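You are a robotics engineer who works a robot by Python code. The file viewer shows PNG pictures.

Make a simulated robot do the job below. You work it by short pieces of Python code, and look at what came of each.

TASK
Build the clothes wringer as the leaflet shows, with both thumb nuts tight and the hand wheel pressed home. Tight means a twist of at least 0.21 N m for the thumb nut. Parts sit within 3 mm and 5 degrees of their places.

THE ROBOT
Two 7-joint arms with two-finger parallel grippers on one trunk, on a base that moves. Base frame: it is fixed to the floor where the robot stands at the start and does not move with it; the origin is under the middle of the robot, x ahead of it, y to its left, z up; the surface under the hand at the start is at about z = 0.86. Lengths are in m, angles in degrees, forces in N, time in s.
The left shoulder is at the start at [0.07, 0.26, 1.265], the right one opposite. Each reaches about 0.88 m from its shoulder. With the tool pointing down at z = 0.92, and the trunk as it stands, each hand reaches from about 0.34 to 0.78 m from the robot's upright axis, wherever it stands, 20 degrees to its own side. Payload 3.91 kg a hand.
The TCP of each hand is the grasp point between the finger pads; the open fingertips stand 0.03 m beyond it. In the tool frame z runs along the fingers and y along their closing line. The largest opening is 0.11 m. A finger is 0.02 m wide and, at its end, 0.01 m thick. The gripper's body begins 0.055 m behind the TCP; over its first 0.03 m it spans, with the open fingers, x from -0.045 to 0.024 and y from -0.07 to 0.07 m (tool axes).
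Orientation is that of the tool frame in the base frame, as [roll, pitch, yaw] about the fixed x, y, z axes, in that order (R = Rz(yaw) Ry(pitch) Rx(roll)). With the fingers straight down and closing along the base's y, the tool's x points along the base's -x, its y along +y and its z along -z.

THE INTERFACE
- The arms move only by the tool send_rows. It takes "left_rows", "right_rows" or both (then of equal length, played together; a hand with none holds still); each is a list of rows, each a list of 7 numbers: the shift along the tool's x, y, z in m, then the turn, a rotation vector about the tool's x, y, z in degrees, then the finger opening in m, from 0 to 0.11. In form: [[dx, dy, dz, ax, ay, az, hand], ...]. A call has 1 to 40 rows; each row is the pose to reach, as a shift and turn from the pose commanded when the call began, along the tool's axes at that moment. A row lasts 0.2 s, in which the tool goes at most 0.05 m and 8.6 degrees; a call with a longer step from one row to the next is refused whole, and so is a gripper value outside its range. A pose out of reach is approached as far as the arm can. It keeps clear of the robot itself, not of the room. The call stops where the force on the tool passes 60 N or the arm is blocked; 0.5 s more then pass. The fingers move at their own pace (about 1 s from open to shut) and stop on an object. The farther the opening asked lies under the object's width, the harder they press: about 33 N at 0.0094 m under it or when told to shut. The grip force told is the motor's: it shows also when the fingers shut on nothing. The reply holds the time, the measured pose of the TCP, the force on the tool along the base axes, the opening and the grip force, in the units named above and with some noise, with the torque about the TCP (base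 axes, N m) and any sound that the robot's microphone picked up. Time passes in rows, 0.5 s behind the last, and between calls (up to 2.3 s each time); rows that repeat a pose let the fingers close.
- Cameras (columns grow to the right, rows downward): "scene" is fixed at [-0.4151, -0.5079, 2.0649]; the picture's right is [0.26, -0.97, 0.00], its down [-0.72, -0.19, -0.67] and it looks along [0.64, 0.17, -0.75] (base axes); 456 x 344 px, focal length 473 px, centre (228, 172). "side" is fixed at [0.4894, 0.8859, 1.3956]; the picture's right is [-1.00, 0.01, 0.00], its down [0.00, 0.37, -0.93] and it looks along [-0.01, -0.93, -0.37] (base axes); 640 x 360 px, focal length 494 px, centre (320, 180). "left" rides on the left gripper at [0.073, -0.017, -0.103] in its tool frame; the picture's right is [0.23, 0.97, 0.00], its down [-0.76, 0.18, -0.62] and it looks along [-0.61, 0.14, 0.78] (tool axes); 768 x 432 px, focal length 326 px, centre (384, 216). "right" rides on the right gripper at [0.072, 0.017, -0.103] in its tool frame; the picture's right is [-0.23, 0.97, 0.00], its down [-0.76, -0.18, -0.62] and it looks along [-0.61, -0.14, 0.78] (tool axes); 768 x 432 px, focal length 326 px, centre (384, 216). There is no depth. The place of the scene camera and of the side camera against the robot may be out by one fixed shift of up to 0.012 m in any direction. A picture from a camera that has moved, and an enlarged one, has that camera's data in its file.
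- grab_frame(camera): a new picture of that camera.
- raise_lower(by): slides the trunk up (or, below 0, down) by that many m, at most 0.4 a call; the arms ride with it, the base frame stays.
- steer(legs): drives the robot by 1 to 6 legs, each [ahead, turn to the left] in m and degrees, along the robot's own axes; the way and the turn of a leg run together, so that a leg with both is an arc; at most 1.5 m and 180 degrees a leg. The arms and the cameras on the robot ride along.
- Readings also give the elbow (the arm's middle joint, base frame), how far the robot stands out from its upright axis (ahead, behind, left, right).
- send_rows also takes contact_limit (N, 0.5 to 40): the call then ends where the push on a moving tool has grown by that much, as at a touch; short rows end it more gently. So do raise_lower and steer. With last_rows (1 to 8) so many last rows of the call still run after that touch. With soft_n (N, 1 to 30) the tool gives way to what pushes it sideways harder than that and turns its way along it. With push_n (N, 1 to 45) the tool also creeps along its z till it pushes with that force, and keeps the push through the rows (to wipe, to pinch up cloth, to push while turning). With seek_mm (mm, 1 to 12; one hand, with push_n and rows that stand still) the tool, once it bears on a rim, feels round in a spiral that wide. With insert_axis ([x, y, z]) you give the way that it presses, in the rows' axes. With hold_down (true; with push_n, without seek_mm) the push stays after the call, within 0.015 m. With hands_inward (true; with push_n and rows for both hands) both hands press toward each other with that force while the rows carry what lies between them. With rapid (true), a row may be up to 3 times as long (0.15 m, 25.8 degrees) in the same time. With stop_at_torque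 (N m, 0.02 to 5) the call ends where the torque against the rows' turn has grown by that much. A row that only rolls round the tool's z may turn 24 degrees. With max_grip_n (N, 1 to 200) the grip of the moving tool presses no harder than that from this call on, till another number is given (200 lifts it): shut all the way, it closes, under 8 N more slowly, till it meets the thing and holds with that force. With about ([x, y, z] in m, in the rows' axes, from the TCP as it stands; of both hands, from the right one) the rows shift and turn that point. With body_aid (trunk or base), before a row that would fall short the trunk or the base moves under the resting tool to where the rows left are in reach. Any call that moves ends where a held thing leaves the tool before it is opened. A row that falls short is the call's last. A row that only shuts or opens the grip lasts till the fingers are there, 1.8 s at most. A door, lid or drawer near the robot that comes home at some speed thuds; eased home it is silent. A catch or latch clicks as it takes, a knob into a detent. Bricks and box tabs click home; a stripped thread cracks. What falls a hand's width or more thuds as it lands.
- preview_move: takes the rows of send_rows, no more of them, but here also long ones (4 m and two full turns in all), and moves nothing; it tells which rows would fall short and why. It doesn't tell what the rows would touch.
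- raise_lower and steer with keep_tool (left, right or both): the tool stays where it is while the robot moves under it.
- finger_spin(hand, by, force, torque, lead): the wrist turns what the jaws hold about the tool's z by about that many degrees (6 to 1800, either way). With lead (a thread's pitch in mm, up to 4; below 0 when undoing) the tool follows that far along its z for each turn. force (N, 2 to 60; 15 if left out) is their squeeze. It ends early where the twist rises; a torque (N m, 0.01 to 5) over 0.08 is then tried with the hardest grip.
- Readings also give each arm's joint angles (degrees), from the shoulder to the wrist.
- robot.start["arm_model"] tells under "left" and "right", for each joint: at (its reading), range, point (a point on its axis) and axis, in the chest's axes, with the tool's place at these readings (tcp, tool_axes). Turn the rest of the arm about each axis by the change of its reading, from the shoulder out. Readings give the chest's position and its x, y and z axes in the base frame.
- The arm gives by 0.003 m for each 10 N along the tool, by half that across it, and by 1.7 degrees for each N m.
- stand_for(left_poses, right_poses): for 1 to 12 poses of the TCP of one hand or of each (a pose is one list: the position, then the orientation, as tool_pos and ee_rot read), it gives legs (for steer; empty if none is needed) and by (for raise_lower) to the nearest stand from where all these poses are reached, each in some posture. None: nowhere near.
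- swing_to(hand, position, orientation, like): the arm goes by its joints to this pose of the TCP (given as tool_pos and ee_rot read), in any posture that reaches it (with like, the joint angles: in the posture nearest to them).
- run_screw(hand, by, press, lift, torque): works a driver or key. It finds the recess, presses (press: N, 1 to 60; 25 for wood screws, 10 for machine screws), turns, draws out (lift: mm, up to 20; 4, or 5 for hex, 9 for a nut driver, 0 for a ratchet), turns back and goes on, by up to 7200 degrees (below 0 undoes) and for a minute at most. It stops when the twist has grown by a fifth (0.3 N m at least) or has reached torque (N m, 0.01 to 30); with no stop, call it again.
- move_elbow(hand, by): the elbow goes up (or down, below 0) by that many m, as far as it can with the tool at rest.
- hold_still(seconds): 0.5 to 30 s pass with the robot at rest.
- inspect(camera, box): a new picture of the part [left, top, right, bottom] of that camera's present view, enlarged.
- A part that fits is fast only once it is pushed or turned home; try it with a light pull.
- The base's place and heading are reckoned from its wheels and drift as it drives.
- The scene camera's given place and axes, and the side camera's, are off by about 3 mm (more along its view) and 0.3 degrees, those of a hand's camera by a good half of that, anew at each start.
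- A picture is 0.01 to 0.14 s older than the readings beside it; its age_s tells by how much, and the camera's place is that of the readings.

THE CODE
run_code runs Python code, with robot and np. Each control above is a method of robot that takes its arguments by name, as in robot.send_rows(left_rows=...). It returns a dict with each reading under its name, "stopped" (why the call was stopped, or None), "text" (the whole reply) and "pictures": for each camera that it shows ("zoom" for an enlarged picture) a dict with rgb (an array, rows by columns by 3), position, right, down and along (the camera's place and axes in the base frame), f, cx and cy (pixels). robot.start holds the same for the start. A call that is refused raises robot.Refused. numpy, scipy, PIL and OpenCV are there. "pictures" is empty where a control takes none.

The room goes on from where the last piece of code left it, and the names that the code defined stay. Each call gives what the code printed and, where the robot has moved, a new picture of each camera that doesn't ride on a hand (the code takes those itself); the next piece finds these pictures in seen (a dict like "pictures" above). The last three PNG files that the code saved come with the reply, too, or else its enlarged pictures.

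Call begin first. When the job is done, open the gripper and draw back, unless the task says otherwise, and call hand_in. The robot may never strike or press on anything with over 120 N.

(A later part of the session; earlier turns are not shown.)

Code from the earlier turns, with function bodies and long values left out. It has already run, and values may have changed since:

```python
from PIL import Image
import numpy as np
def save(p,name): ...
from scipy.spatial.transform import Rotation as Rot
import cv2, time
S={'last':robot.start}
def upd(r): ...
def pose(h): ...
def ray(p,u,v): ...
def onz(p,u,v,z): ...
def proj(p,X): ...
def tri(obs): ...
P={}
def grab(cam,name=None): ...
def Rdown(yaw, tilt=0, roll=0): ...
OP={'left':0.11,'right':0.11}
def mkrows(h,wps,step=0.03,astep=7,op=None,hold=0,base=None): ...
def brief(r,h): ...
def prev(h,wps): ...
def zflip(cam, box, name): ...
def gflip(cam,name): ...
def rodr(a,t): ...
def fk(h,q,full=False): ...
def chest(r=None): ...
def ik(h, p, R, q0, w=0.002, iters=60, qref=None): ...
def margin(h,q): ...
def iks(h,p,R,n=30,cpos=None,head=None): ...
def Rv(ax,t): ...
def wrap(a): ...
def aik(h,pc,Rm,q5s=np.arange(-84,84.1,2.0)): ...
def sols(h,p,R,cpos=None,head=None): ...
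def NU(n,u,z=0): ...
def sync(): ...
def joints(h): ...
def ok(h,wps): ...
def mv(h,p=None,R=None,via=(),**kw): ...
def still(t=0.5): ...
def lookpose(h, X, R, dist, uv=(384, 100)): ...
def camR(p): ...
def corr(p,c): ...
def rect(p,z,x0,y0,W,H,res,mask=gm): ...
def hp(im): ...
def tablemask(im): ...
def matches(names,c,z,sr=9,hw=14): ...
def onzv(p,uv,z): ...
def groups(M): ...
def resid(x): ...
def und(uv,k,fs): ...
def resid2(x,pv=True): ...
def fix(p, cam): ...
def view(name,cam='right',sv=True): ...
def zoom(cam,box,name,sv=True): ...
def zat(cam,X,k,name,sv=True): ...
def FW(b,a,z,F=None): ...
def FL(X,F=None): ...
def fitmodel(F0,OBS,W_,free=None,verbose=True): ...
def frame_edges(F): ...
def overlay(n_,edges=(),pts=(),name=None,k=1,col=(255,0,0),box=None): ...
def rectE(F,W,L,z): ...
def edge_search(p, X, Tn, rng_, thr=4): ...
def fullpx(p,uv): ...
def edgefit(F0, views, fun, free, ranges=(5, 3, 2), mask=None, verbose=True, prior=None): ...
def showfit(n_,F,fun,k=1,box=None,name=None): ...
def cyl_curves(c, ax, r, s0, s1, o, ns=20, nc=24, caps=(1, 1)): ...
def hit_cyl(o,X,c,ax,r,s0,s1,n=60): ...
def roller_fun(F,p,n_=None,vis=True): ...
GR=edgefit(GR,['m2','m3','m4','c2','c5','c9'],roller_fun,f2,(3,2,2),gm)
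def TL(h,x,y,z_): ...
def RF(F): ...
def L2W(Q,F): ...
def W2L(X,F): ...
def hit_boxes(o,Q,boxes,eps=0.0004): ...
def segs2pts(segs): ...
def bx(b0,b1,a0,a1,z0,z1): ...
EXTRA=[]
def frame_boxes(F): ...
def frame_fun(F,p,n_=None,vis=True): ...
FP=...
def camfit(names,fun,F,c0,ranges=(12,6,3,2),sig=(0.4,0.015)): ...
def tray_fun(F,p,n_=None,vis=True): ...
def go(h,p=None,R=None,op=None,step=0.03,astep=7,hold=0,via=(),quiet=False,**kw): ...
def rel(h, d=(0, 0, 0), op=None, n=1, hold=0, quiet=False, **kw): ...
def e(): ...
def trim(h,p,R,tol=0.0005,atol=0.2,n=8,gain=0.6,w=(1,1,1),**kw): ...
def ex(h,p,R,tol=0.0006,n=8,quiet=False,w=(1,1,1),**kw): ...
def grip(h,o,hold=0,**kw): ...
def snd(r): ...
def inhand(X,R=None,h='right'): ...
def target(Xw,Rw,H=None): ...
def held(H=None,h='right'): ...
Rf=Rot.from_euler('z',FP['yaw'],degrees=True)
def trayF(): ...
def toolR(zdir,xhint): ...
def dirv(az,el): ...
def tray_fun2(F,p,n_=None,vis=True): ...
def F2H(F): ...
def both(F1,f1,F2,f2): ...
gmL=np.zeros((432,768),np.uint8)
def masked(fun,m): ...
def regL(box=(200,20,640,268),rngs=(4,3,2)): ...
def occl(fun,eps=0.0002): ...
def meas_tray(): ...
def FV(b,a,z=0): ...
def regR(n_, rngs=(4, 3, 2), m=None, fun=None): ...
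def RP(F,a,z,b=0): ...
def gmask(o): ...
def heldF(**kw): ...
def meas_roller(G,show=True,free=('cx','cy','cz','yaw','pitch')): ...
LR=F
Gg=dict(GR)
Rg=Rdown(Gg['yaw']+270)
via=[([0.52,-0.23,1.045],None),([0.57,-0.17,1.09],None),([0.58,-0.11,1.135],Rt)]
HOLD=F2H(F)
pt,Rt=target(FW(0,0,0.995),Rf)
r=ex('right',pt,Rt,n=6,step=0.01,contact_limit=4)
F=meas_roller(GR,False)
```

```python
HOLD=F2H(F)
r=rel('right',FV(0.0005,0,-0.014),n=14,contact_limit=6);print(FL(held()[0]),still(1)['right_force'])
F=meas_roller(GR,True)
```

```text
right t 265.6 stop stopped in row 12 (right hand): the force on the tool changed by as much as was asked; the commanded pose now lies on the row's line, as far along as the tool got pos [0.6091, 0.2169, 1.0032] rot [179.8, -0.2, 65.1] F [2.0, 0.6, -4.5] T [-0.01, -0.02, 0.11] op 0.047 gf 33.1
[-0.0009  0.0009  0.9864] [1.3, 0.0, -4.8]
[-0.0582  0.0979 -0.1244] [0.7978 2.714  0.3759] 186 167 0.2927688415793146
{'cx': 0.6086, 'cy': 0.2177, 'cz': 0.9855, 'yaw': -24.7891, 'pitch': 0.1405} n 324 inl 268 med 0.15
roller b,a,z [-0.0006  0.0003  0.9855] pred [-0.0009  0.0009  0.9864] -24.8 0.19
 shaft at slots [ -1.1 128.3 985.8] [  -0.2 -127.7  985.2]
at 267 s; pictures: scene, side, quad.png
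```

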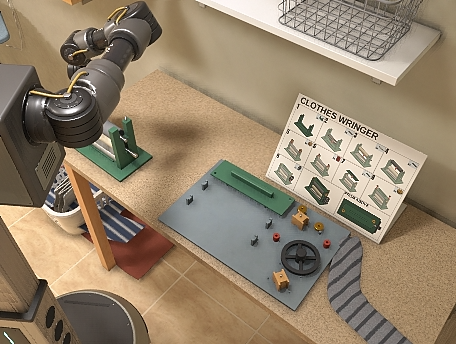

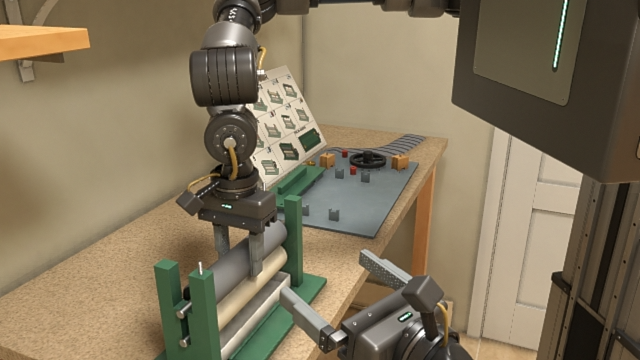

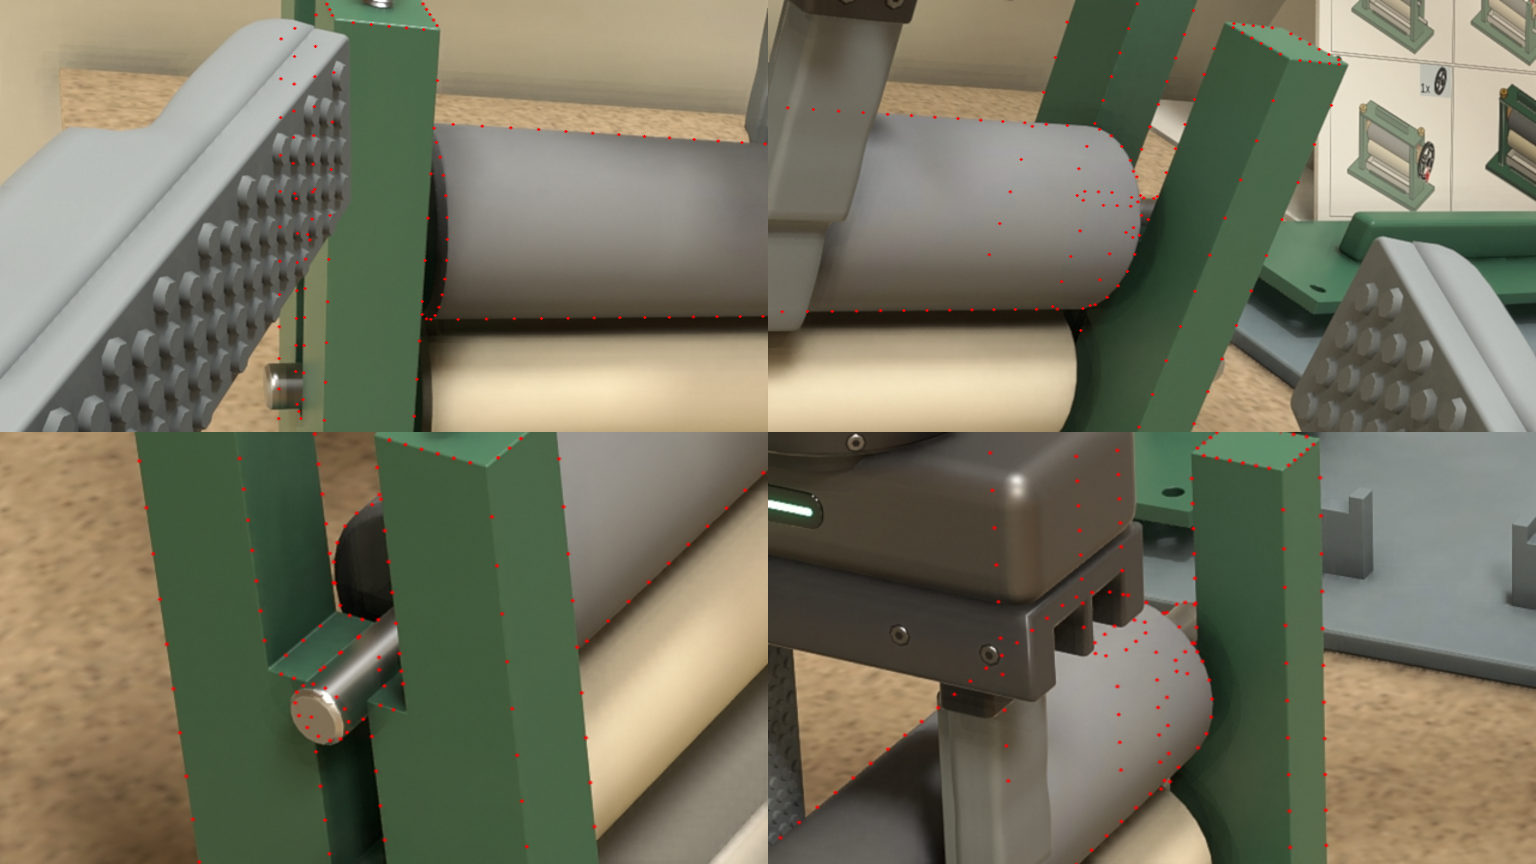

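```python
r=rel('right',(0,0,-0.001),n=2)
r=grip('right',0.066,hold=2);snd(r)
r=rel('right',(0,0,0.05),n=5,contact_limit=6)
r=rel('right',(0,0,0.07),n=4)
r=mv('right',FW(0.01,-0.02,1.135),Rdown(155),op=0.11);still()
zoom('right',[130,0,640,287],'t8',False)
EXTRA.append(bx(-0.02,0.02,-0.11,0.11,0.957,1.005))
c=regR('t8');regL()
UR=dict(LR);UR.update(cz=0.986,aR=0.1438)
EX3=EXTRA.pop();EX2=EXTRA.pop()
zat('side',FW(0,0.03,0.96),2.9,'s1',False)
UR=edgefit(UR,['t8','l1','s1'],occl(roller_fun),['cx','cy','cz','yaw','pitch'],(3,2));print(FL([UR['cx'],UR['cy'],UR['cz']]))
showfit('t8',UR,occl(roller_fun),1.5);EXTRA+=[EX2,EX3]
```

```text
right t 267.0 stop None pos [0.6091, 0.2169, 1.0032] rot [179.8, -0.2, 65.1] F [1.8, 0.7, -4.9] T [0.04, -0.03, 0.15] op 0.047 gf 32.7
right t 268.6 stop None pos [0.6102, 0.2173, 1.0033] rot [179.8, -0.2, 65.1] F [0.1, 1.4, 0.5] T [0.01, -0.03, 0.0] op 0.0658 gf 0.0
  >> right joints allow a turn about the tool's z of: [240.0, -120.0]
right t 271.1 stop None pos [0.6099, 0.217, 1.0527] rot [179.8, -0.2, 65.1] F [0.3, -0.3, -0.1] T [-0.01, -0.01, -0.01] op 0.0658 gf 0.1
right t 272.2 stop None pos [0.6098, 0.2189, 1.1236] rot [179.8, -0.4, 65.1] F [0.4, -0.3, 0.3] T [0.02, -0.02, 0.0] op 0.0658 gf 0.1
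right t 275.4 stop None pos [0.6094, 0.1927, 1.1329] rot [179.8, 0.0, -25.1] F [0.5, -0.3, 0.5] T [0.0, 0.01, 0.01] op 0.1097 gf 0.0
[-0.0483 -0.0082 -0.0174] [-0.0344 -0.6855  0.9931] 178 160 0.23312925660851205
[-0.1134  0.0605 -0.16  ] [0.4782 1.9709 1.4832] 177 157 0.3037213827164819
{'cx': 0.6088, 'cy': 0.218, 'cz': 0.9855, 'yaw': -25.0134, 'pitch': 0.0277} n 268 inl 221 med 0.18
[-0.0007  0.0006  0.9855]
at 276 s; pictures: scene, side, t8o.png
```

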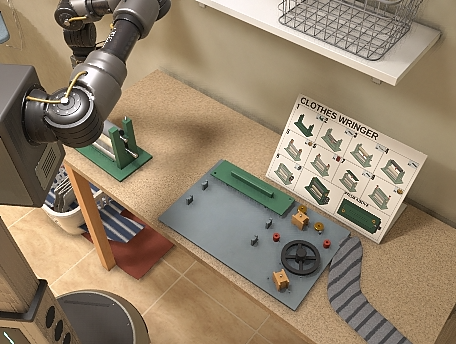

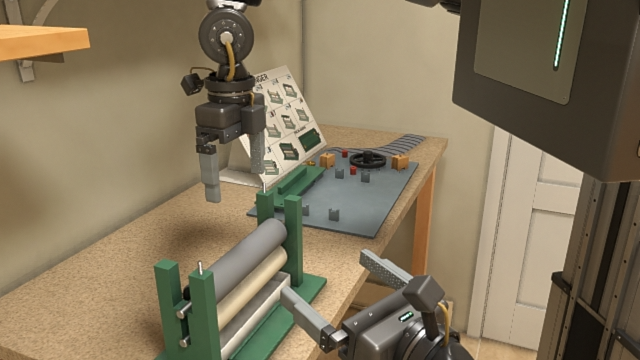

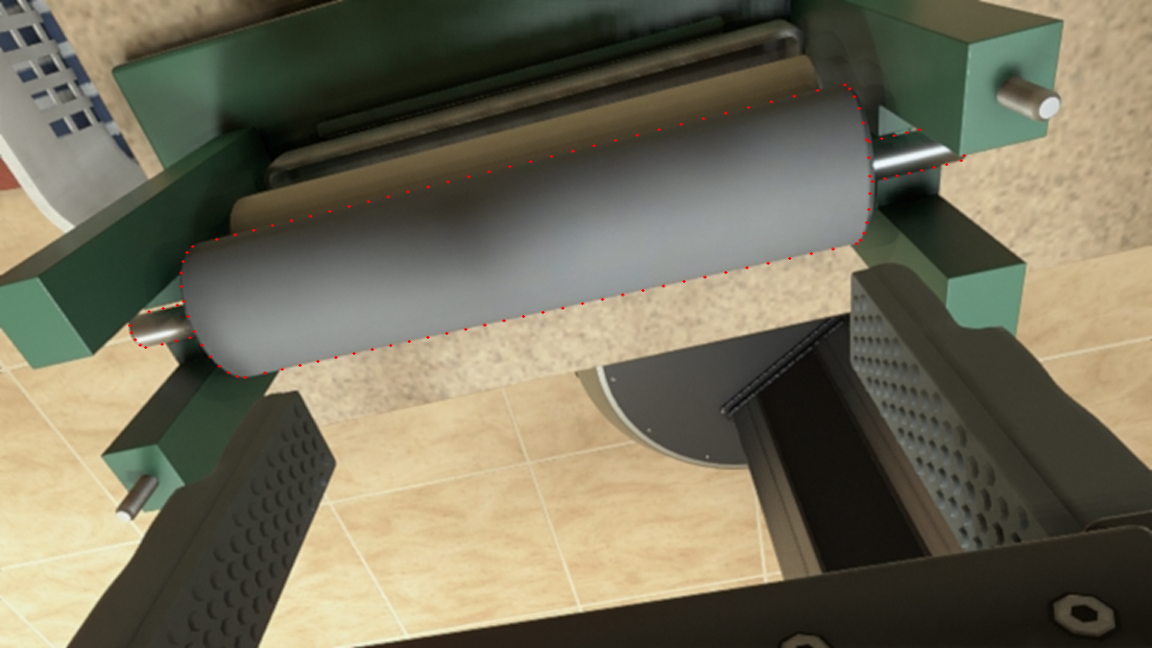

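```python
r=mv('right',[0.46,-0.50,1.02],Rdown(157),via=[([0.58,-0.05,1.13],None),([0.55,-0.17,1.06],None)]);still();print(joints('right'),r['right_elbow'])
view('p1');zat('right',[0.46,-0.4987,0.90],3.5,'p1a')
r=mv('right',[0.44,-0.53,1.02],Rdown(67));still();print(joints('right'),r['right_elbow'])
view('p2',sv=False);zat('right',[0.46,-0.4987,0.90],3.5,'p2a')
```

```text
right t 281.8 stop None pos [0.4576, -0.5008, 1.0209] rot [179.8, 0.0, -22.9] F [-0.5, 1.0, -0.8] T [-0.03, -0.02, 0.0] op 0.1097 gf 0.0
[  92.    96.5 -115.    66.5  -68.7    8.6  -85.8] [0.2734, -0.378, 1.3654]
right t 285.4 stop None pos [0.441, -0.5295, 1.0185] rot [-180.0, 0.3, -113.0] F [0.6, 0.2, 0.3] T [-0.02, -0.01, 0.01] op 0.1097 gf 0.0
[  93.7   96.  -118.4   58.2  -68.4   12.7   -2.8] [0.2737, -0.3802, 1.3633]
at 286 s; pictures: scene, side, p1.png, p1a.png, p2a.png
```

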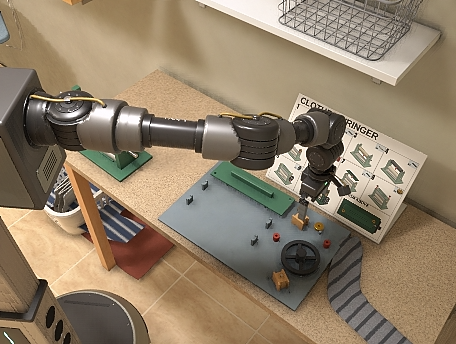

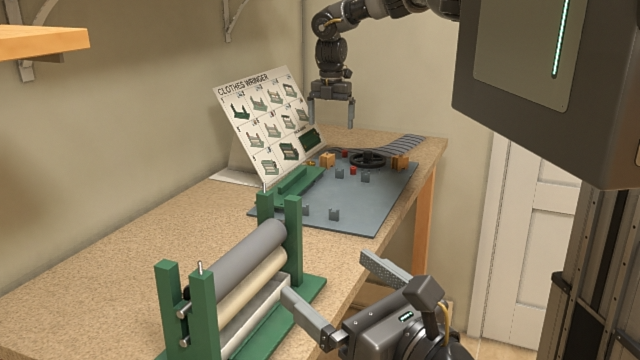

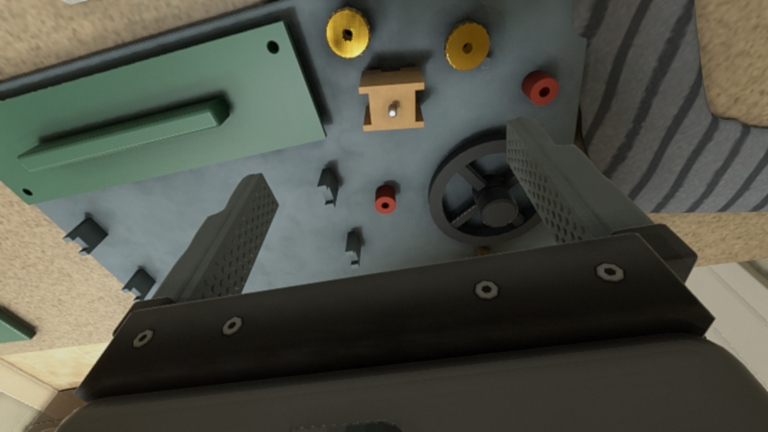

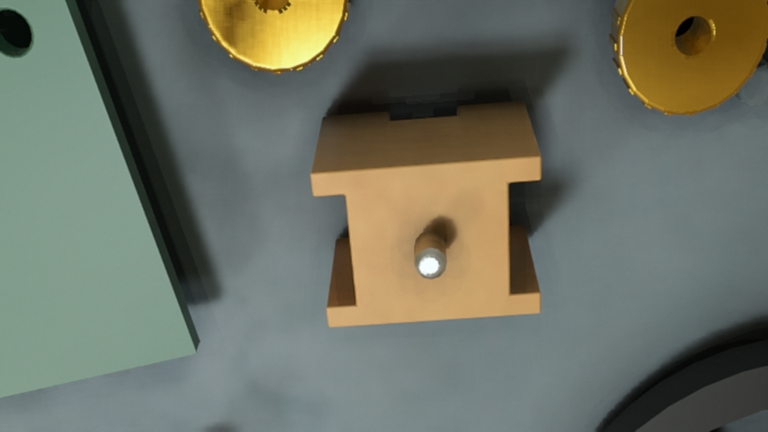

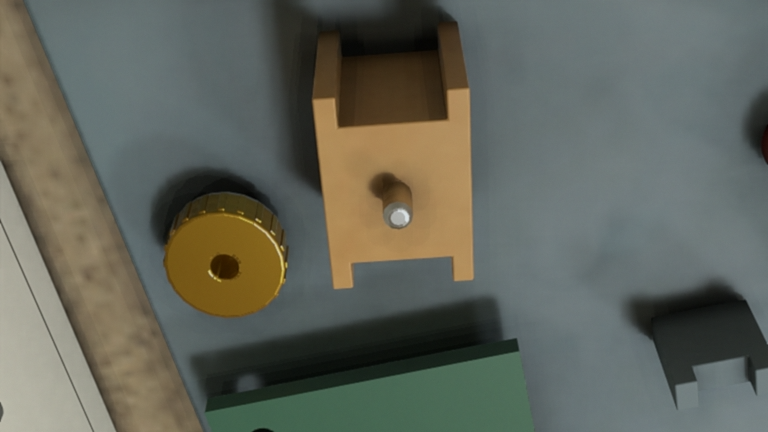

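```python
BP=dict(cx=0.46,cy=-0.4987,yaw=-123,Fl=0.022,Ao=0.015,Ai=0.011,Bw=0.015,zt=0.91,z0=0.87,nw=0.007,zn=0.876,zp=0.922)
OB={'p1a':[('-Fl,Ao,zt',311,174),('Fl,Ao,zt',541,156),('-Fl,Ai,zt',312,196),('Fl,Ai,zt',541,181),('-Bw,Ai,zt',346,194),('Bw,Ai,zt',509,183),('-Bw,-Ai,zt',356,305),('Bw,-Ai,zt',510,295),('-Fl,-Ai,zt',327,307),('Fl,-Ai,zt',539,293),('-Fl,-Ao,zt',329,327),('Fl,-Ao,zt',540,313),('-Fl,Ao,z0',323,117),('Fl,Ao,z0',525,102),('-nw,Ao,z0',388,112),('nw,Ao,z0',457,107),('-nw,Ao,zn',390,120),('nw,Ao,zn',457,115),('0,0,zp',429,264)],
'p2a':[('Fl,Ao,zt',313,99),('Fl,Ai,zt',335,98),('Fl,-Ai,zt',447,90),('Fl,-Ao,zt',469,89),('Bw,Ai,zt',338,127),('Bw,-Ai,zt',448,120),('-Bw,Ai,zt',351,263),('-Bw,-Ai,zt',453,256),('-Fl,Ao,zt',333,289),('-Fl,Ai,zt',353,288),('-Fl,-Ai,zt',454,281),('-Fl,-Ao,zt',473,280),('Fl,Ao,z0',319,33),('Fl,-Ao,z0',457,22),('Bw,Ai,z0',342,57),('Bw,-Ai,z0',438,50),('0,0,zp',398,216)]}
BP=fitmodel(BP,OB,FW)
for k in OB:
    B2=dict(BP);B2['zt']=0.911;fitmodel(B2,{k:OB[k]},FW,[x for x in BP if x!='zt' and (k=='p1a' or x not in('nw','zn'))])
```

```text
{'cx': 0.4527, 'cy': -0.5044, 'yaw': -121.8693, 'Fl': 0.0209, 'Ao': 0.0148, 'Ai': 0.0107, 'Bw': 0.015, 'zt': 0.9085, 'z0': 0.8707, 'nw': 0.007, 'zn': 0.877, 'zp': 0.9178} rms px 0.71 max 2.4
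{'cx': 0.4535, 'cy': -0.5048, 'yaw': -122.0446, 'Fl': 0.0206, 'Ao': 0.0147, 'Ai': 0.0106, 'Bw': 0.0148, 'z0': 0.8739, 'nw': 0.0069, 'zn': 0.8798, 'zp': 0.92} rms px 0.73 max 2.2
{'cx': 0.452, 'cy': -0.5055, 'yaw': -121.7107, 'Fl': 0.0206, 'Ao': 0.0147, 'Ai': 0.0106, 'Bw': 0.0148, 'z0': 0.8733, 'zp': 0.9202} rms px 0.44 max 1.0
at 286 s; pictures: none, as the robot has not moved
```

```python
BS=dict(Fl=0.0209,Ao=0.0148,Ai=0.0108,Bw=0.015,H=0.038)
def block_boxes(F):
    g=type('o',(),{**BS,**F});return [bx(-g.Fl,g.Fl,g.Ai,g.Ao,-g.H,0),bx(-g.Fl,g.Fl,-g.Ai,-g.Ao,-g.H,0),bx(-g.Bw,g.Bw,-g.Ao,g.Ao,-g.H,0),bx(-0.003,0.003,-0.003,0.003,-0.001,0.0095)]
def block_fun(F,p,n_=None,vis=True):
    g=type('o',(),{**BS,**F})
    pr=[(g.Fl,g.Ao),(g.Fl,g.Ai),(g.Bw,g.Ai),(g.Bw,-g.Ai),(g.Fl,-g.Ai),(g.Fl,-g.Ao)];pr=pr+[(-b,-a) for b,a in pr];ns=[2,3,9,3,2,14]*2;sg=[]
    for i in range(12):
        for z in(0,-g.H):sg.append(((*pr[i],z),(*pr[(i+1)%12],z),ns[i]))
        sg.append(((*pr[i],0),(*pr[i],-g.H),10))
    Q,T=segs2pts(sg);V=None
    if vis:V=~hit_boxes(W2L(p['position'],F),Q,block_boxes(F),0.0002)&~((Q[:,2]<-g.H+1e-4)&(np.abs(Q[:,0])<0.008))
    return L2W(Q,F),RF(F).apply(T),V
def finger_occl(fun,h='right'):
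    # hide what lies behind the right hand's fingers
    def fn(F,p,n_=None,vis=True):
        X,T,V=fun(F,p,n_,vis)
        if vis:
            pt,Rt=S.get('fpose') or pose(h);o=S['last'][h+'_opening']/2
            B=[bx(-0.0115,0.0115,s_*(o+0.001),s_*(o+0.012),0.0315,-0.056) for s_ in(1,-1)]+[bx(-0.0115,0.0115,s_*(o+0.001),s_*(o+0.017),0.003,-0.056) for s_ in(1,-1)]+[bx(-0.046,0.027,-0.07,0.07,-0.054,-0.12)]
            V=V&~hit_boxes(Rt.inv().apply(p['position']-pt),Rt.inv().apply(X-pt),B,-0.0007)
        return X,T,V
    return fn
BA=dict(cx=0.4527,cy=-0.5044,cz=0.9085,yaw=-121.9,pitch=0,roll=0)
BA=edgefit(BA,['p1a','p2a'],block_fun,['cx','cy','cz','yaw'],(3,2))
Rg=Rdown(BA['yaw']+180)
ex('right',[BA['cx'],BA['cy'],0.965],Rg,op=0.05,n=2)
zat('right',[BA['cx'],BA['cy'],0.90],3,'p3',False)
B1=edgefit(BA,['p3'],finger_occl(block_fun),['cx','cy','yaw'],(4,3,2));showfit('p3',B1,finger_occl(block_fun))
```

```text
{'cx': 0.4527, 'cy': -0.5044, 'cz': 0.9085, 'yaw': -121.6668} n 270 inl 254 med 0.2
right t 288.1 stop None pos [0.4534, -0.5053, 0.9656] rot [179.8, 0.2, -121.4] F [-0.9, -0.8, 0.3] T [-0.02, 0.01, -0.04] op 0.05 gf 0.0
   err mm [ 0.74 -0.89  0.6 ]
{'cx': 0.4536, 'cy': -0.5038, 'yaw': -121.3492} n 152 inl 129 med 0.31
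at 288 s; pictures: scene, side, p3o.png
```

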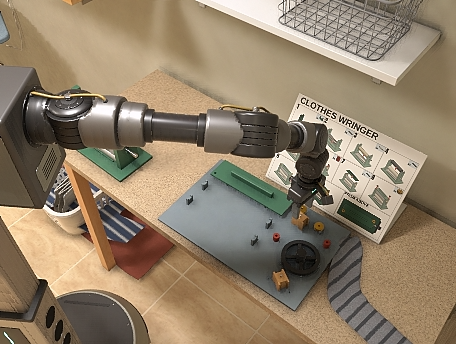

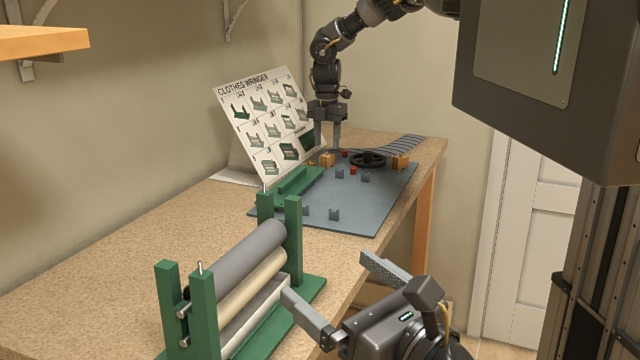

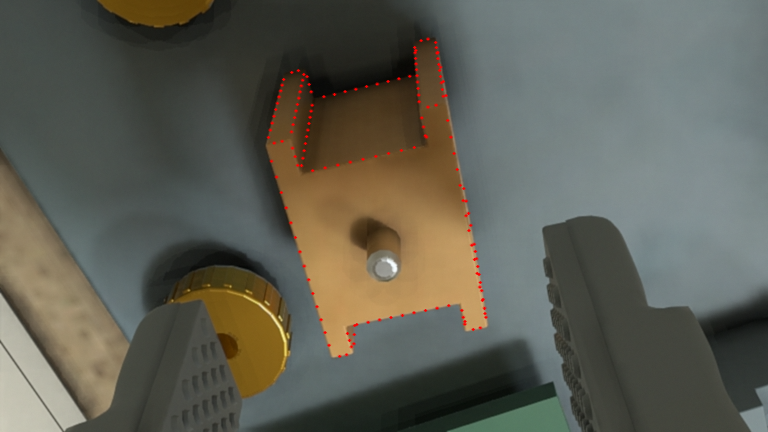

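```python
Rg=Rdown(B1['yaw']+180)
r=ex('right',[B1['cx'],B1['cy'],0.9275],Rg,contact_limit=5,step=0.01,n=4);assert not r['stopped']
r=grip('right',0.0,hold=1,max_grip_n=25);snd(r)
HOLD=F2H(B1);print(HOLD[0],HOLD[1].as_euler('xyz',degrees=True))
r=rel('right',(0,0,0.02),n=4,contact_limit=8)
r=rel('right',(0,0,0.07),n=4);snd(r)
def heldF(**kw):
    X,R=held();e=R.as_euler('ZXY',degrees=True);return dict(cx=X[0],cy=X[1],cz=X[2],yaw=e[0],pitch=e[1],roll=e[2],**kw)
still();B0=heldF();zat('right',held()[0]-[0,0,0.012],2.5,'p4',False)
B2=edgefit(B0,['p4'],finger_occl(block_fun),['cx','cy','cz','yaw','pitch','roll'],(4,3,2));showfit('p4',B2,finger_occl(block_fun))
H2=F2H(B2);print(H2[0],H2[1].as_euler('xyz',degrees=True))
```

```text
right t 292.8 stop None pos [0.4537, -0.5041, 0.9284] rot [-179.9, 0.0, -121.5] F [-0.5, 0.2, -0.4] T [-0.01, -0.02, 0.03] op 0.05 gf 0.0
   err mm [ 0.11 -0.32  0.9 ]
right t 294.2 stop None pos [0.4524, -0.5044, 0.9267] rot [-180.0, 0.0, -121.5] F [-0.6, -0.4, 0.8] T [-0.03, 0.03, -0.01] op 0.0292 gf 22.7
  >> right joints allow a turn about the tool's z of: [140.0, -200.0]
[-0.0012 -0.0007  0.0182] [180.       0.      -0.1508]
right t 295.5 stop None pos [0.4519, -0.503, 0.9468] rot [-179.9, 0.1, -121.5] F [-0.5, 0.3, 0.0] T [-0.02, -0.01, 0.0] op 0.0292 gf 22.2
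right t 296.9 stop None pos [0.4518, -0.5032, 1.0173] rot [-180.0, 0.1, -121.4] F [0.5, 0.9, -0.8] T [0.03, 0.01, -0.01] op 0.0292 gf 22.5
  >> right joints allow a turn about the tool's z of: [160.0, -190.0]
{'cx': 0.4513, 'cy': -0.5029, 'cz': 1.0006, 'yaw': -119.9333, 'pitch': -1.8363, 'roll': -4.4165} n 86 inl 59 med 0.43
[-0.0001  0.0004  0.0165] [178.2612   4.5192  -1.559 ]
at 297 s; pictures: scene, side, p4o.png
```

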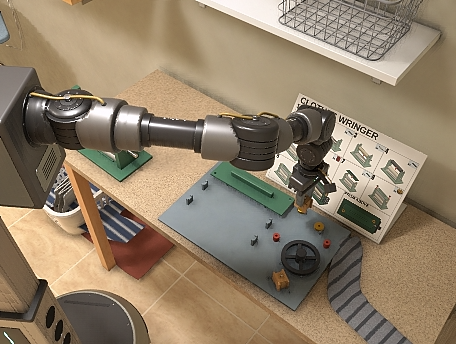

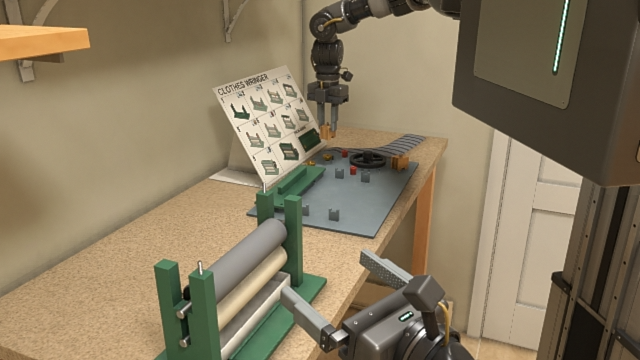

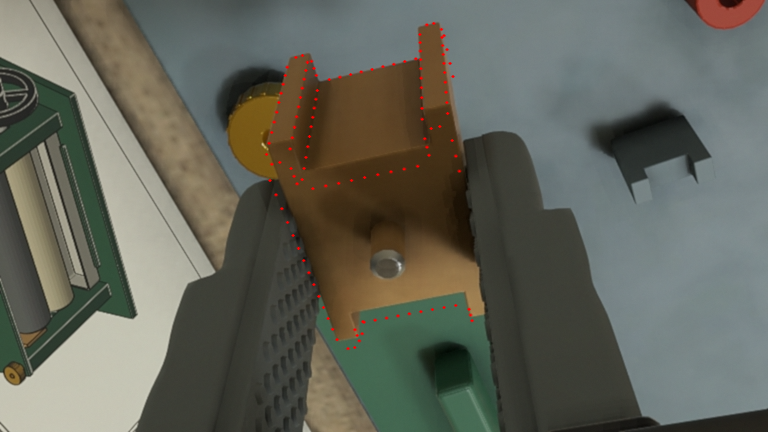

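```python
def LW(b,a,z,F):return L2W([b,a,z],F)
O={'p4':[('Fl,Ao,0',270,141),('Fl,Ai,0',293,137),('Fl,-Ai,0',424,111),('Fl,-Ao,0',450,106),('Bw,Ai,0',303,174),('Bw,-Ai,0',428,149),('-Bw,Ai,0',352,313),('-Bw,-Ai,0',466,292),('-Fl,Ao,0',337,341),('-Fl,Ai,0',358,337),('-Fl,-Ai,0',471,317),('Fl,Ao,-H',292,57),('Fl,-Ao,-H',439,23),('Bw,Ai,-H',318,81),('Bw,-Ai,-H',421,58),('0,0,0.0093',387,264)]}
B2=fitmodel({**BS,**B0},O,LW,['cx','cy','cz','yaw','pitch','roll'])
B2=edgefit(B2,['p4'],finger_occl(block_fun),['cx','cy','cz','yaw','pitch','roll'],(2,1.5));showfit('p4',B2,finger_occl(block_fun))
H2=F2H(B2);print(H2[0],H2[1].as_euler('xyz',degrees=True))
```

```text
{'cx': 0.4508, 'cy': -0.5036, 'cz': 0.9971, 'yaw': -121.4545, 'pitch': 0.0285, 'roll': -0.4621} rms px 1.72 max 4.2
{'cx': 0.4505, 'cy': -0.5039, 'cz': 0.9977, 'yaw': -121.247, 'pitch': 0.109, 'roll': -0.3803} n 124 inl 106 med 0.27
[0.0012 0.0005 0.0194] [-179.7915    0.4807   -0.2522]
at 297 s; pictures: p4o.png
```

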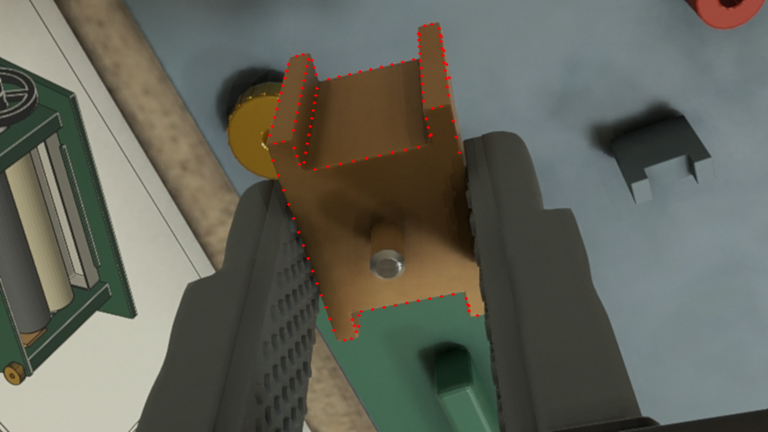

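```python
HOLD=(H2[0],Rot.from_euler('xyz',[180,0.3,0],degrees=True))
Rb=Rot.from_euler('z',FP['yaw'],degrees=True)*Rot.from_euler('z',0,degrees=True)
def pickyaw(Rw,want):
    # choose the 180-degree twin of Rw that gives a tool yaw near 'want'
    best=None
    for k in(0,180):
        R=Rw*Rot.from_euler('z',k,degrees=True);Rt=R*HOLD[1].inv();d=(Rt.inv()*Rdown(want)).magnitude()
        if best is None or d<best[0]:best=(d,R)
    return best[1]
Rb=pickyaw(Rf,155)
aS=-0.1284
pt,Rt=target(FW(0,aS,1.118),Rb);print(pt)
r=mv('right',pt,Rt,via=[([0.47,-0.35,1.03],Rdown(110)),([0.55,-0.17,1.06],Rt),([0.58,-0.05,1.135],None)]);snd(r);print(joints('right'))
pt,Rt=target(FW(0,aS,1.0895),Rb);ex('right',pt,Rt,n=3,step=0.01,contact_limit=3)
view('p5');
def hid_by(fun,Fo,boxes,eps=-0.001):
    def fn(F,p,n_=None,vis=True):
        X,T,V=fun(F,p,n_,vis)
        if vis:V=V&~hit_boxes(W2L(p['position'],Fo),W2L(X,Fo),boxes,eps)
        return X,T,V
    return fn
B0=heldF()
zat('right',held()[0]-[0,0,0.04],2.2,'p6',False)
ffun=hid_by(finger_occl(frame_fun),B0,block_boxes(B0))
showfit('p6',FP,both(FP,ffun,B0,finger_occl(block_fun)),1.5)
```

```text
[0.5541 0.1018 1.1374]
right t 303.8 stop None pos [0.5529, 0.1028, 1.1357] rot [-180.0, 0.2, -24.8] F [0.0, 0.4, 0.1] T [-0.01, -0.02, 0.0] op 0.0292 gf 22.5
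  >> right joints allow a turn about the tool's z of: [130.0, -210.0]
[ 109.2   31.2 -113.5  129.9  -69.3    4.4   40.5]
right t 307.9 stop None pos [0.5535, 0.1033, 1.1096] rot [-179.9, 0.1, -25.3] F [0.6, -0.9, -1.0] T [0.01, 0.01, -0.01] op 0.0292 gf 22.5
   err mm [-0.61  1.54  0.72]
at 308 s; pictures: scene, side, p5.png, p6o.png
```

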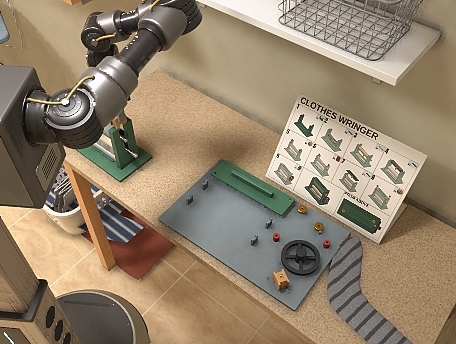

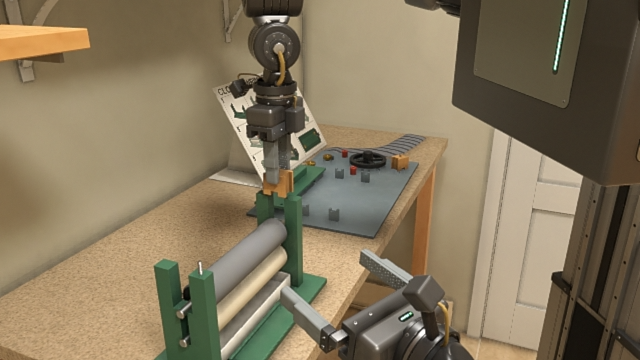

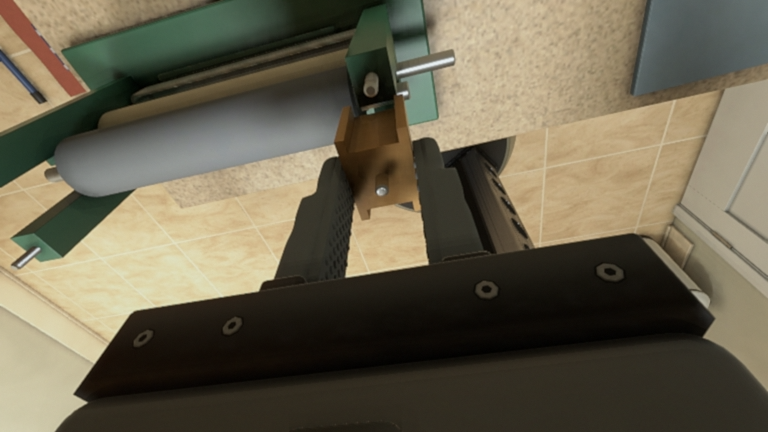

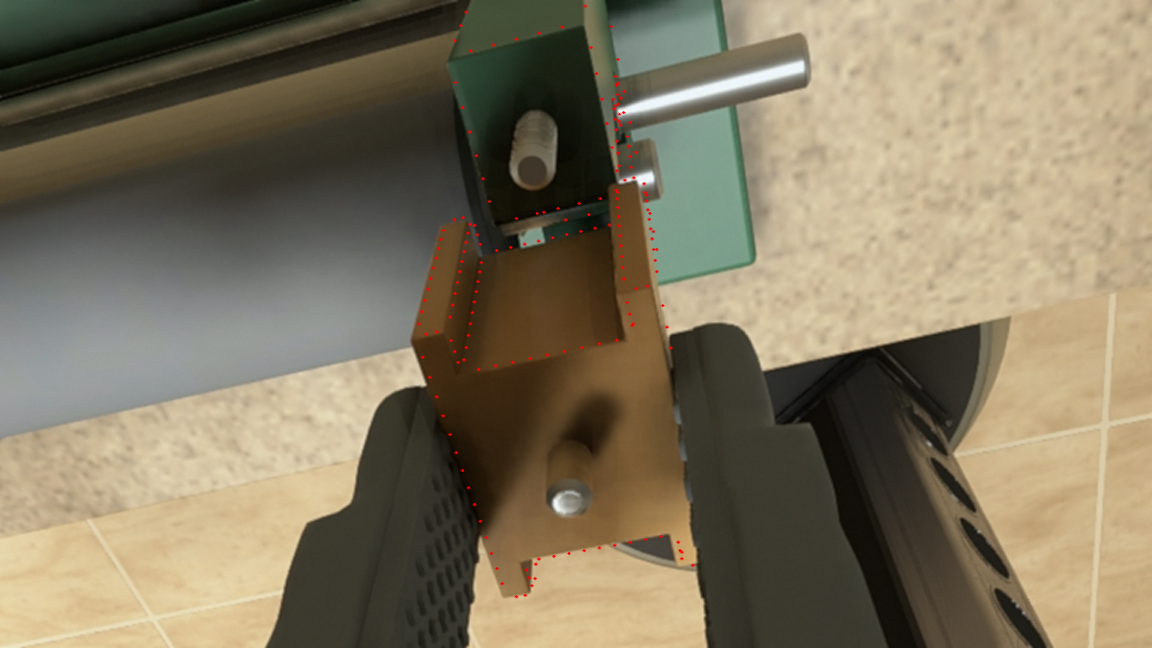

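```python
import os
def mosaic(items,name='quad',cols=2,sz=(768,432)):
    ims=[]
    for n_,F,fn in items:
        if fn is None:im=np.asarray(P[n_]['rgb'])
        else:showfit(n_,F,fn,1,name='tmp');im=np.array(Image.open('tmp.png'));os.remove('tmp.png')
        ims.append(cv2.resize(im,sz))
    while len(ims)%cols:ims.append(np.zeros_like(ims[0]))
    Image.fromarray(np.vstack([np.hstack(ims[i:i+cols]) for i in range(0,len(ims),cols)])).save(name+'.png')
def regR2(boxesF=None,boxes=None,rngs=(4,3,2)):
    # register the right camera on the frame; returns extra correction
    view('rf',sv=False);zat('right',pose('right')[0]+pose('right')[1].apply([0,0,0.06]),2.2,'rz',False)
    ff=finger_occl(frame_fun)
    if boxes:ff=hid_by(ff,boxesF,boxes)
    S['ffun']=ff
    c=camfit(['rf','rz'],ff,FP,np.zeros(6),rngs,(0.12,0.002))
    P['rf']=corr(P['rf'],c);P['rz']=corr(P['rz'],c);return c
def meas_block(show=True):
    B0=heldF();X=held()[0]-[0,0,0.025]
    c=regR2(B0,block_boxes(B0));regL()
    zat('left',X,6,'l2',False);zat('side',X,6,'s2',False)
    fn=occl(finger_occl(block_fun))
    def fn2(F,p,n_=None,vis=True):return (masked(fn,gmL) if n_=='l2' else fn)(F,p,n_,vis)
    B=edgefit(B0,['rz','l2','s2'],fn2,['cx','cy','cz','yaw','pitch','roll'],(5,3,2),prior=dict(yaw=0.3,pitch=0.3,roll=0.3))
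    print('block top',np.round(FL(L2W([0,0,0],B))*1000,1),'bottom',np.round(FL(L2W([0,0,-0.038],B))*1000,1),'pred',np.round(FL(held()[0])*1000,1),'yaw',round((B['yaw']-FP['yaw']+90)%180-90,2))
    if show:mosaic([(n_,B,both(B,lambda F_,p,n_=n_:fn2(F_,p,n_),FP,S['ffun'])) for n_ in('rz','l2','s2')])
    return B
B=meas_block()
```

```text
[-0.0004 -0.0035  0.095 ] [ 0.1814 -0.2565 -0.4834] 210 180 0.3105076021789379
[-0.2385  0.0248 -0.2038] [0.7722 1.1738 1.4956] 180 154 0.3440462857299773
{'cx': 0.5543, 'cy': 0.1032, 'cz': 1.0893, 'yaw': -25.3914, 'pitch': 0.1401, 'roll': -0.2982} n 342 inl 295 med 0.2
block top [  -1.5 -126.5 1089.3] bottom [  -1.3 -126.4 1051.3] pred [  -1.1 -127.2 1090.2] yaw -0.39
at 308 s; pictures: quad.png
```

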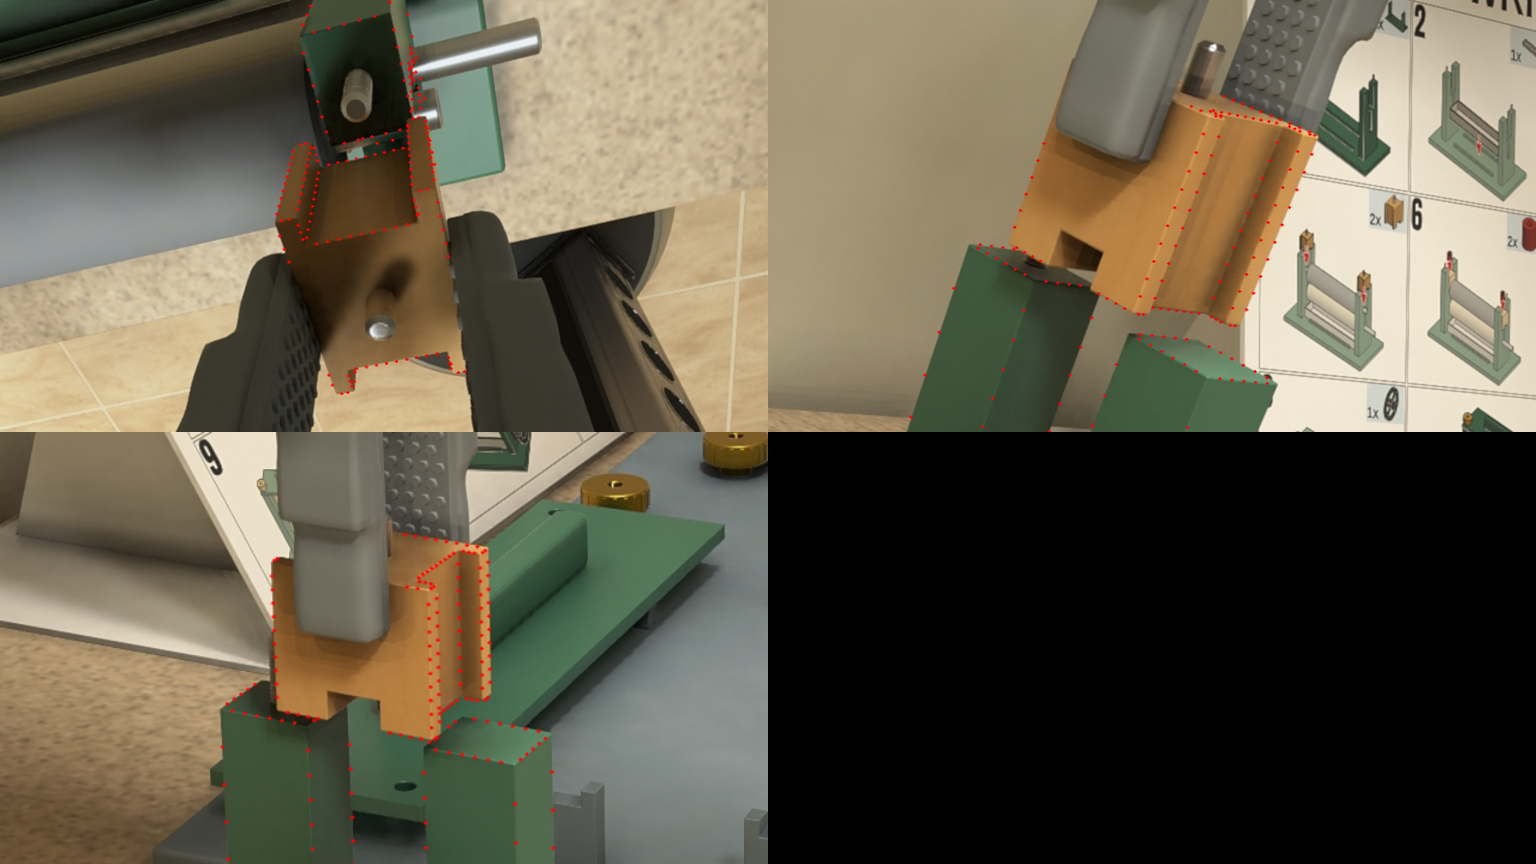

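```python
import io,contextlib
def quietly(f,*a,**k):
    b=io.StringIO()
    with contextlib.redirect_stdout(b):r=f(*a,**k)
    S['log']=b.getvalue();return r
def step(d,dR=None,**kw):
    R=pose('right')[1];rv=np.zeros(3) if dR is None else np.degrees(R.inv().apply(dR.as_rotvec()))
    row=[*map(float,R.inv().apply(d)),*map(float,rv),OP['right']]
    return upd(robot.send_rows(right_rows=[row,row],**kw))
def servo_block(aS,zb,tol=0.0005,n=8):
    global HOLD
    for i in range(n):
        B=quietly(meas_block,False);HOLD=F2H(B);e=np.array([0,aS,zb])-FL(L2W([0,0,-0.038],B));ey=-((B['yaw']-FP['yaw']+90)%180-90)
        print(i,'err',np.round(e*1000,2),round(ey,2),'F',S['last']['right_force'])
        if np.abs(e[:2]).max()<tol and abs(ey)<0.6 and abs(e[2])<0.002:break
        e[2]*=0.6 if abs(e[2])>0.001 else 0
        r=step(FV(*e)*0.7,Rot.from_euler('z',ey*0.6 if abs(ey)>0.3 else 0,degrees=True),contact_limit=3)
        if r['stopped']:print(r['stopped'])
    return B
B=servo_block(aS,1.0485)
```

```text
0 err [ 1.28 -1.99 -2.77] 0.39 F [0.6, -0.9, -1.0]
1 err [ 0.75 -0.12 -1.39] -0.02 F [0.5, 0.6, 0.1]
2 err [ 0.52 -0.26 -0.29] 0.03 F [0.2, 0.5, 0.0]
3 err [ 0.35 -0.31 -0.67] 0.05 F [0.6, 0.5, -0.7]
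at 310 s; pictures: scene, side, 597_zoom.png, 599_zoom.png, 601_zoom.png
```

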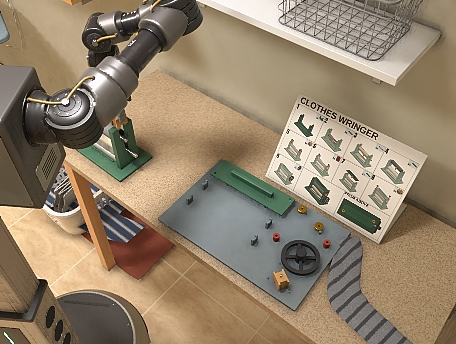

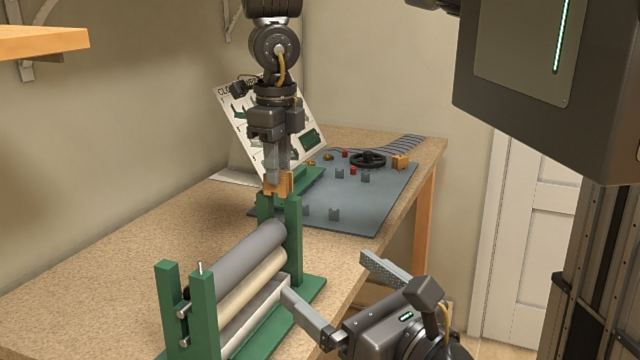

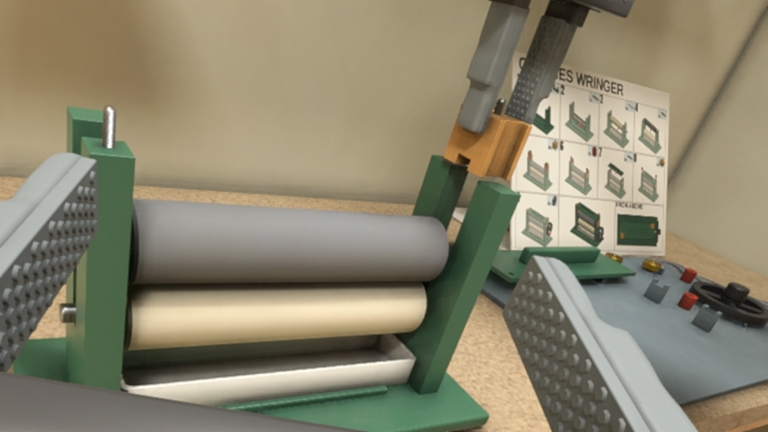

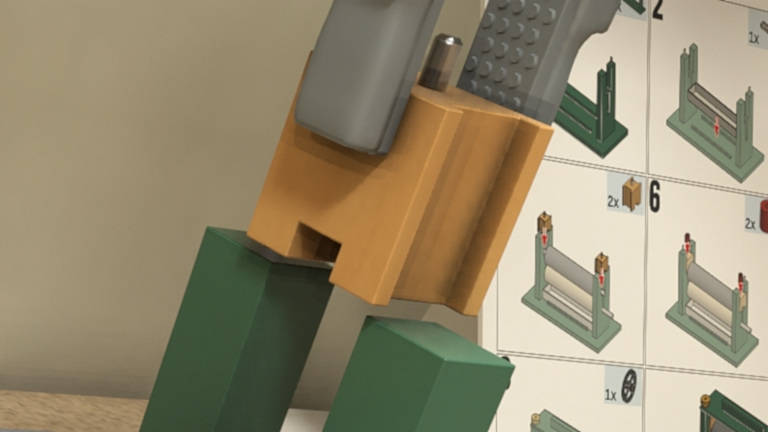

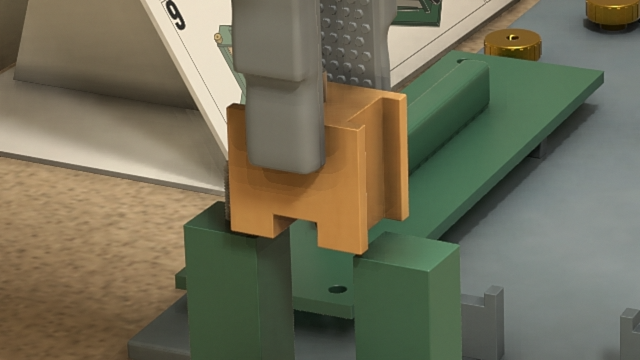

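```python
def dummy():Image.fromarray(np.zeros((8,8,3),np.uint8)).save('none.png')
r=rel('right',FV(0.0002,-0.0002,-0.012),n=8,contact_limit=4);print(FL(held()[0]))
if not r['stopped']:
    r=rel('right',(0,0,-0.043),n=14,contact_limit=5);print(FL(held()[0]))
B=meas_block()
```

```text
right t 311.3 stop stopped in row 4 (right hand): the force on the tool changed by as much as was asked; the commanded pose now lies on the row's line, as far along as the tool got pos [0.555, 0.0998, 1.1022] rot [-180.0, 0.2, -25.0] F [-1.0, -0.2, 0.1] T [0.0, 0.03, 0.01] op 0.0292 gf 22.5
[ 0.0015 -0.1282  1.083 ]
[-0.0586 -0.0509 -0.012 ] [ 0.0613 -0.6634  0.7122] 196 175 0.3036335315997589
[-0.2432  0.0621 -0.2192] [0.4753 1.1292 1.4821] 175 147 0.36576488212290087
{'cx': 0.5552, 'cy': 0.1008, 'cz': 1.0834, 'yaw': -24.9245, 'pitch': 0.1281, 'roll': -0.5057} n 353 inl 303 med 0.22
block top [   0.3 -128.3 1083.4] bottom [   0.6 -128.2 1045.4] pred [   1.5 -128.2 1083. ] yaw 0.08
at 311 s; pictures: scene, side, quad.png
```

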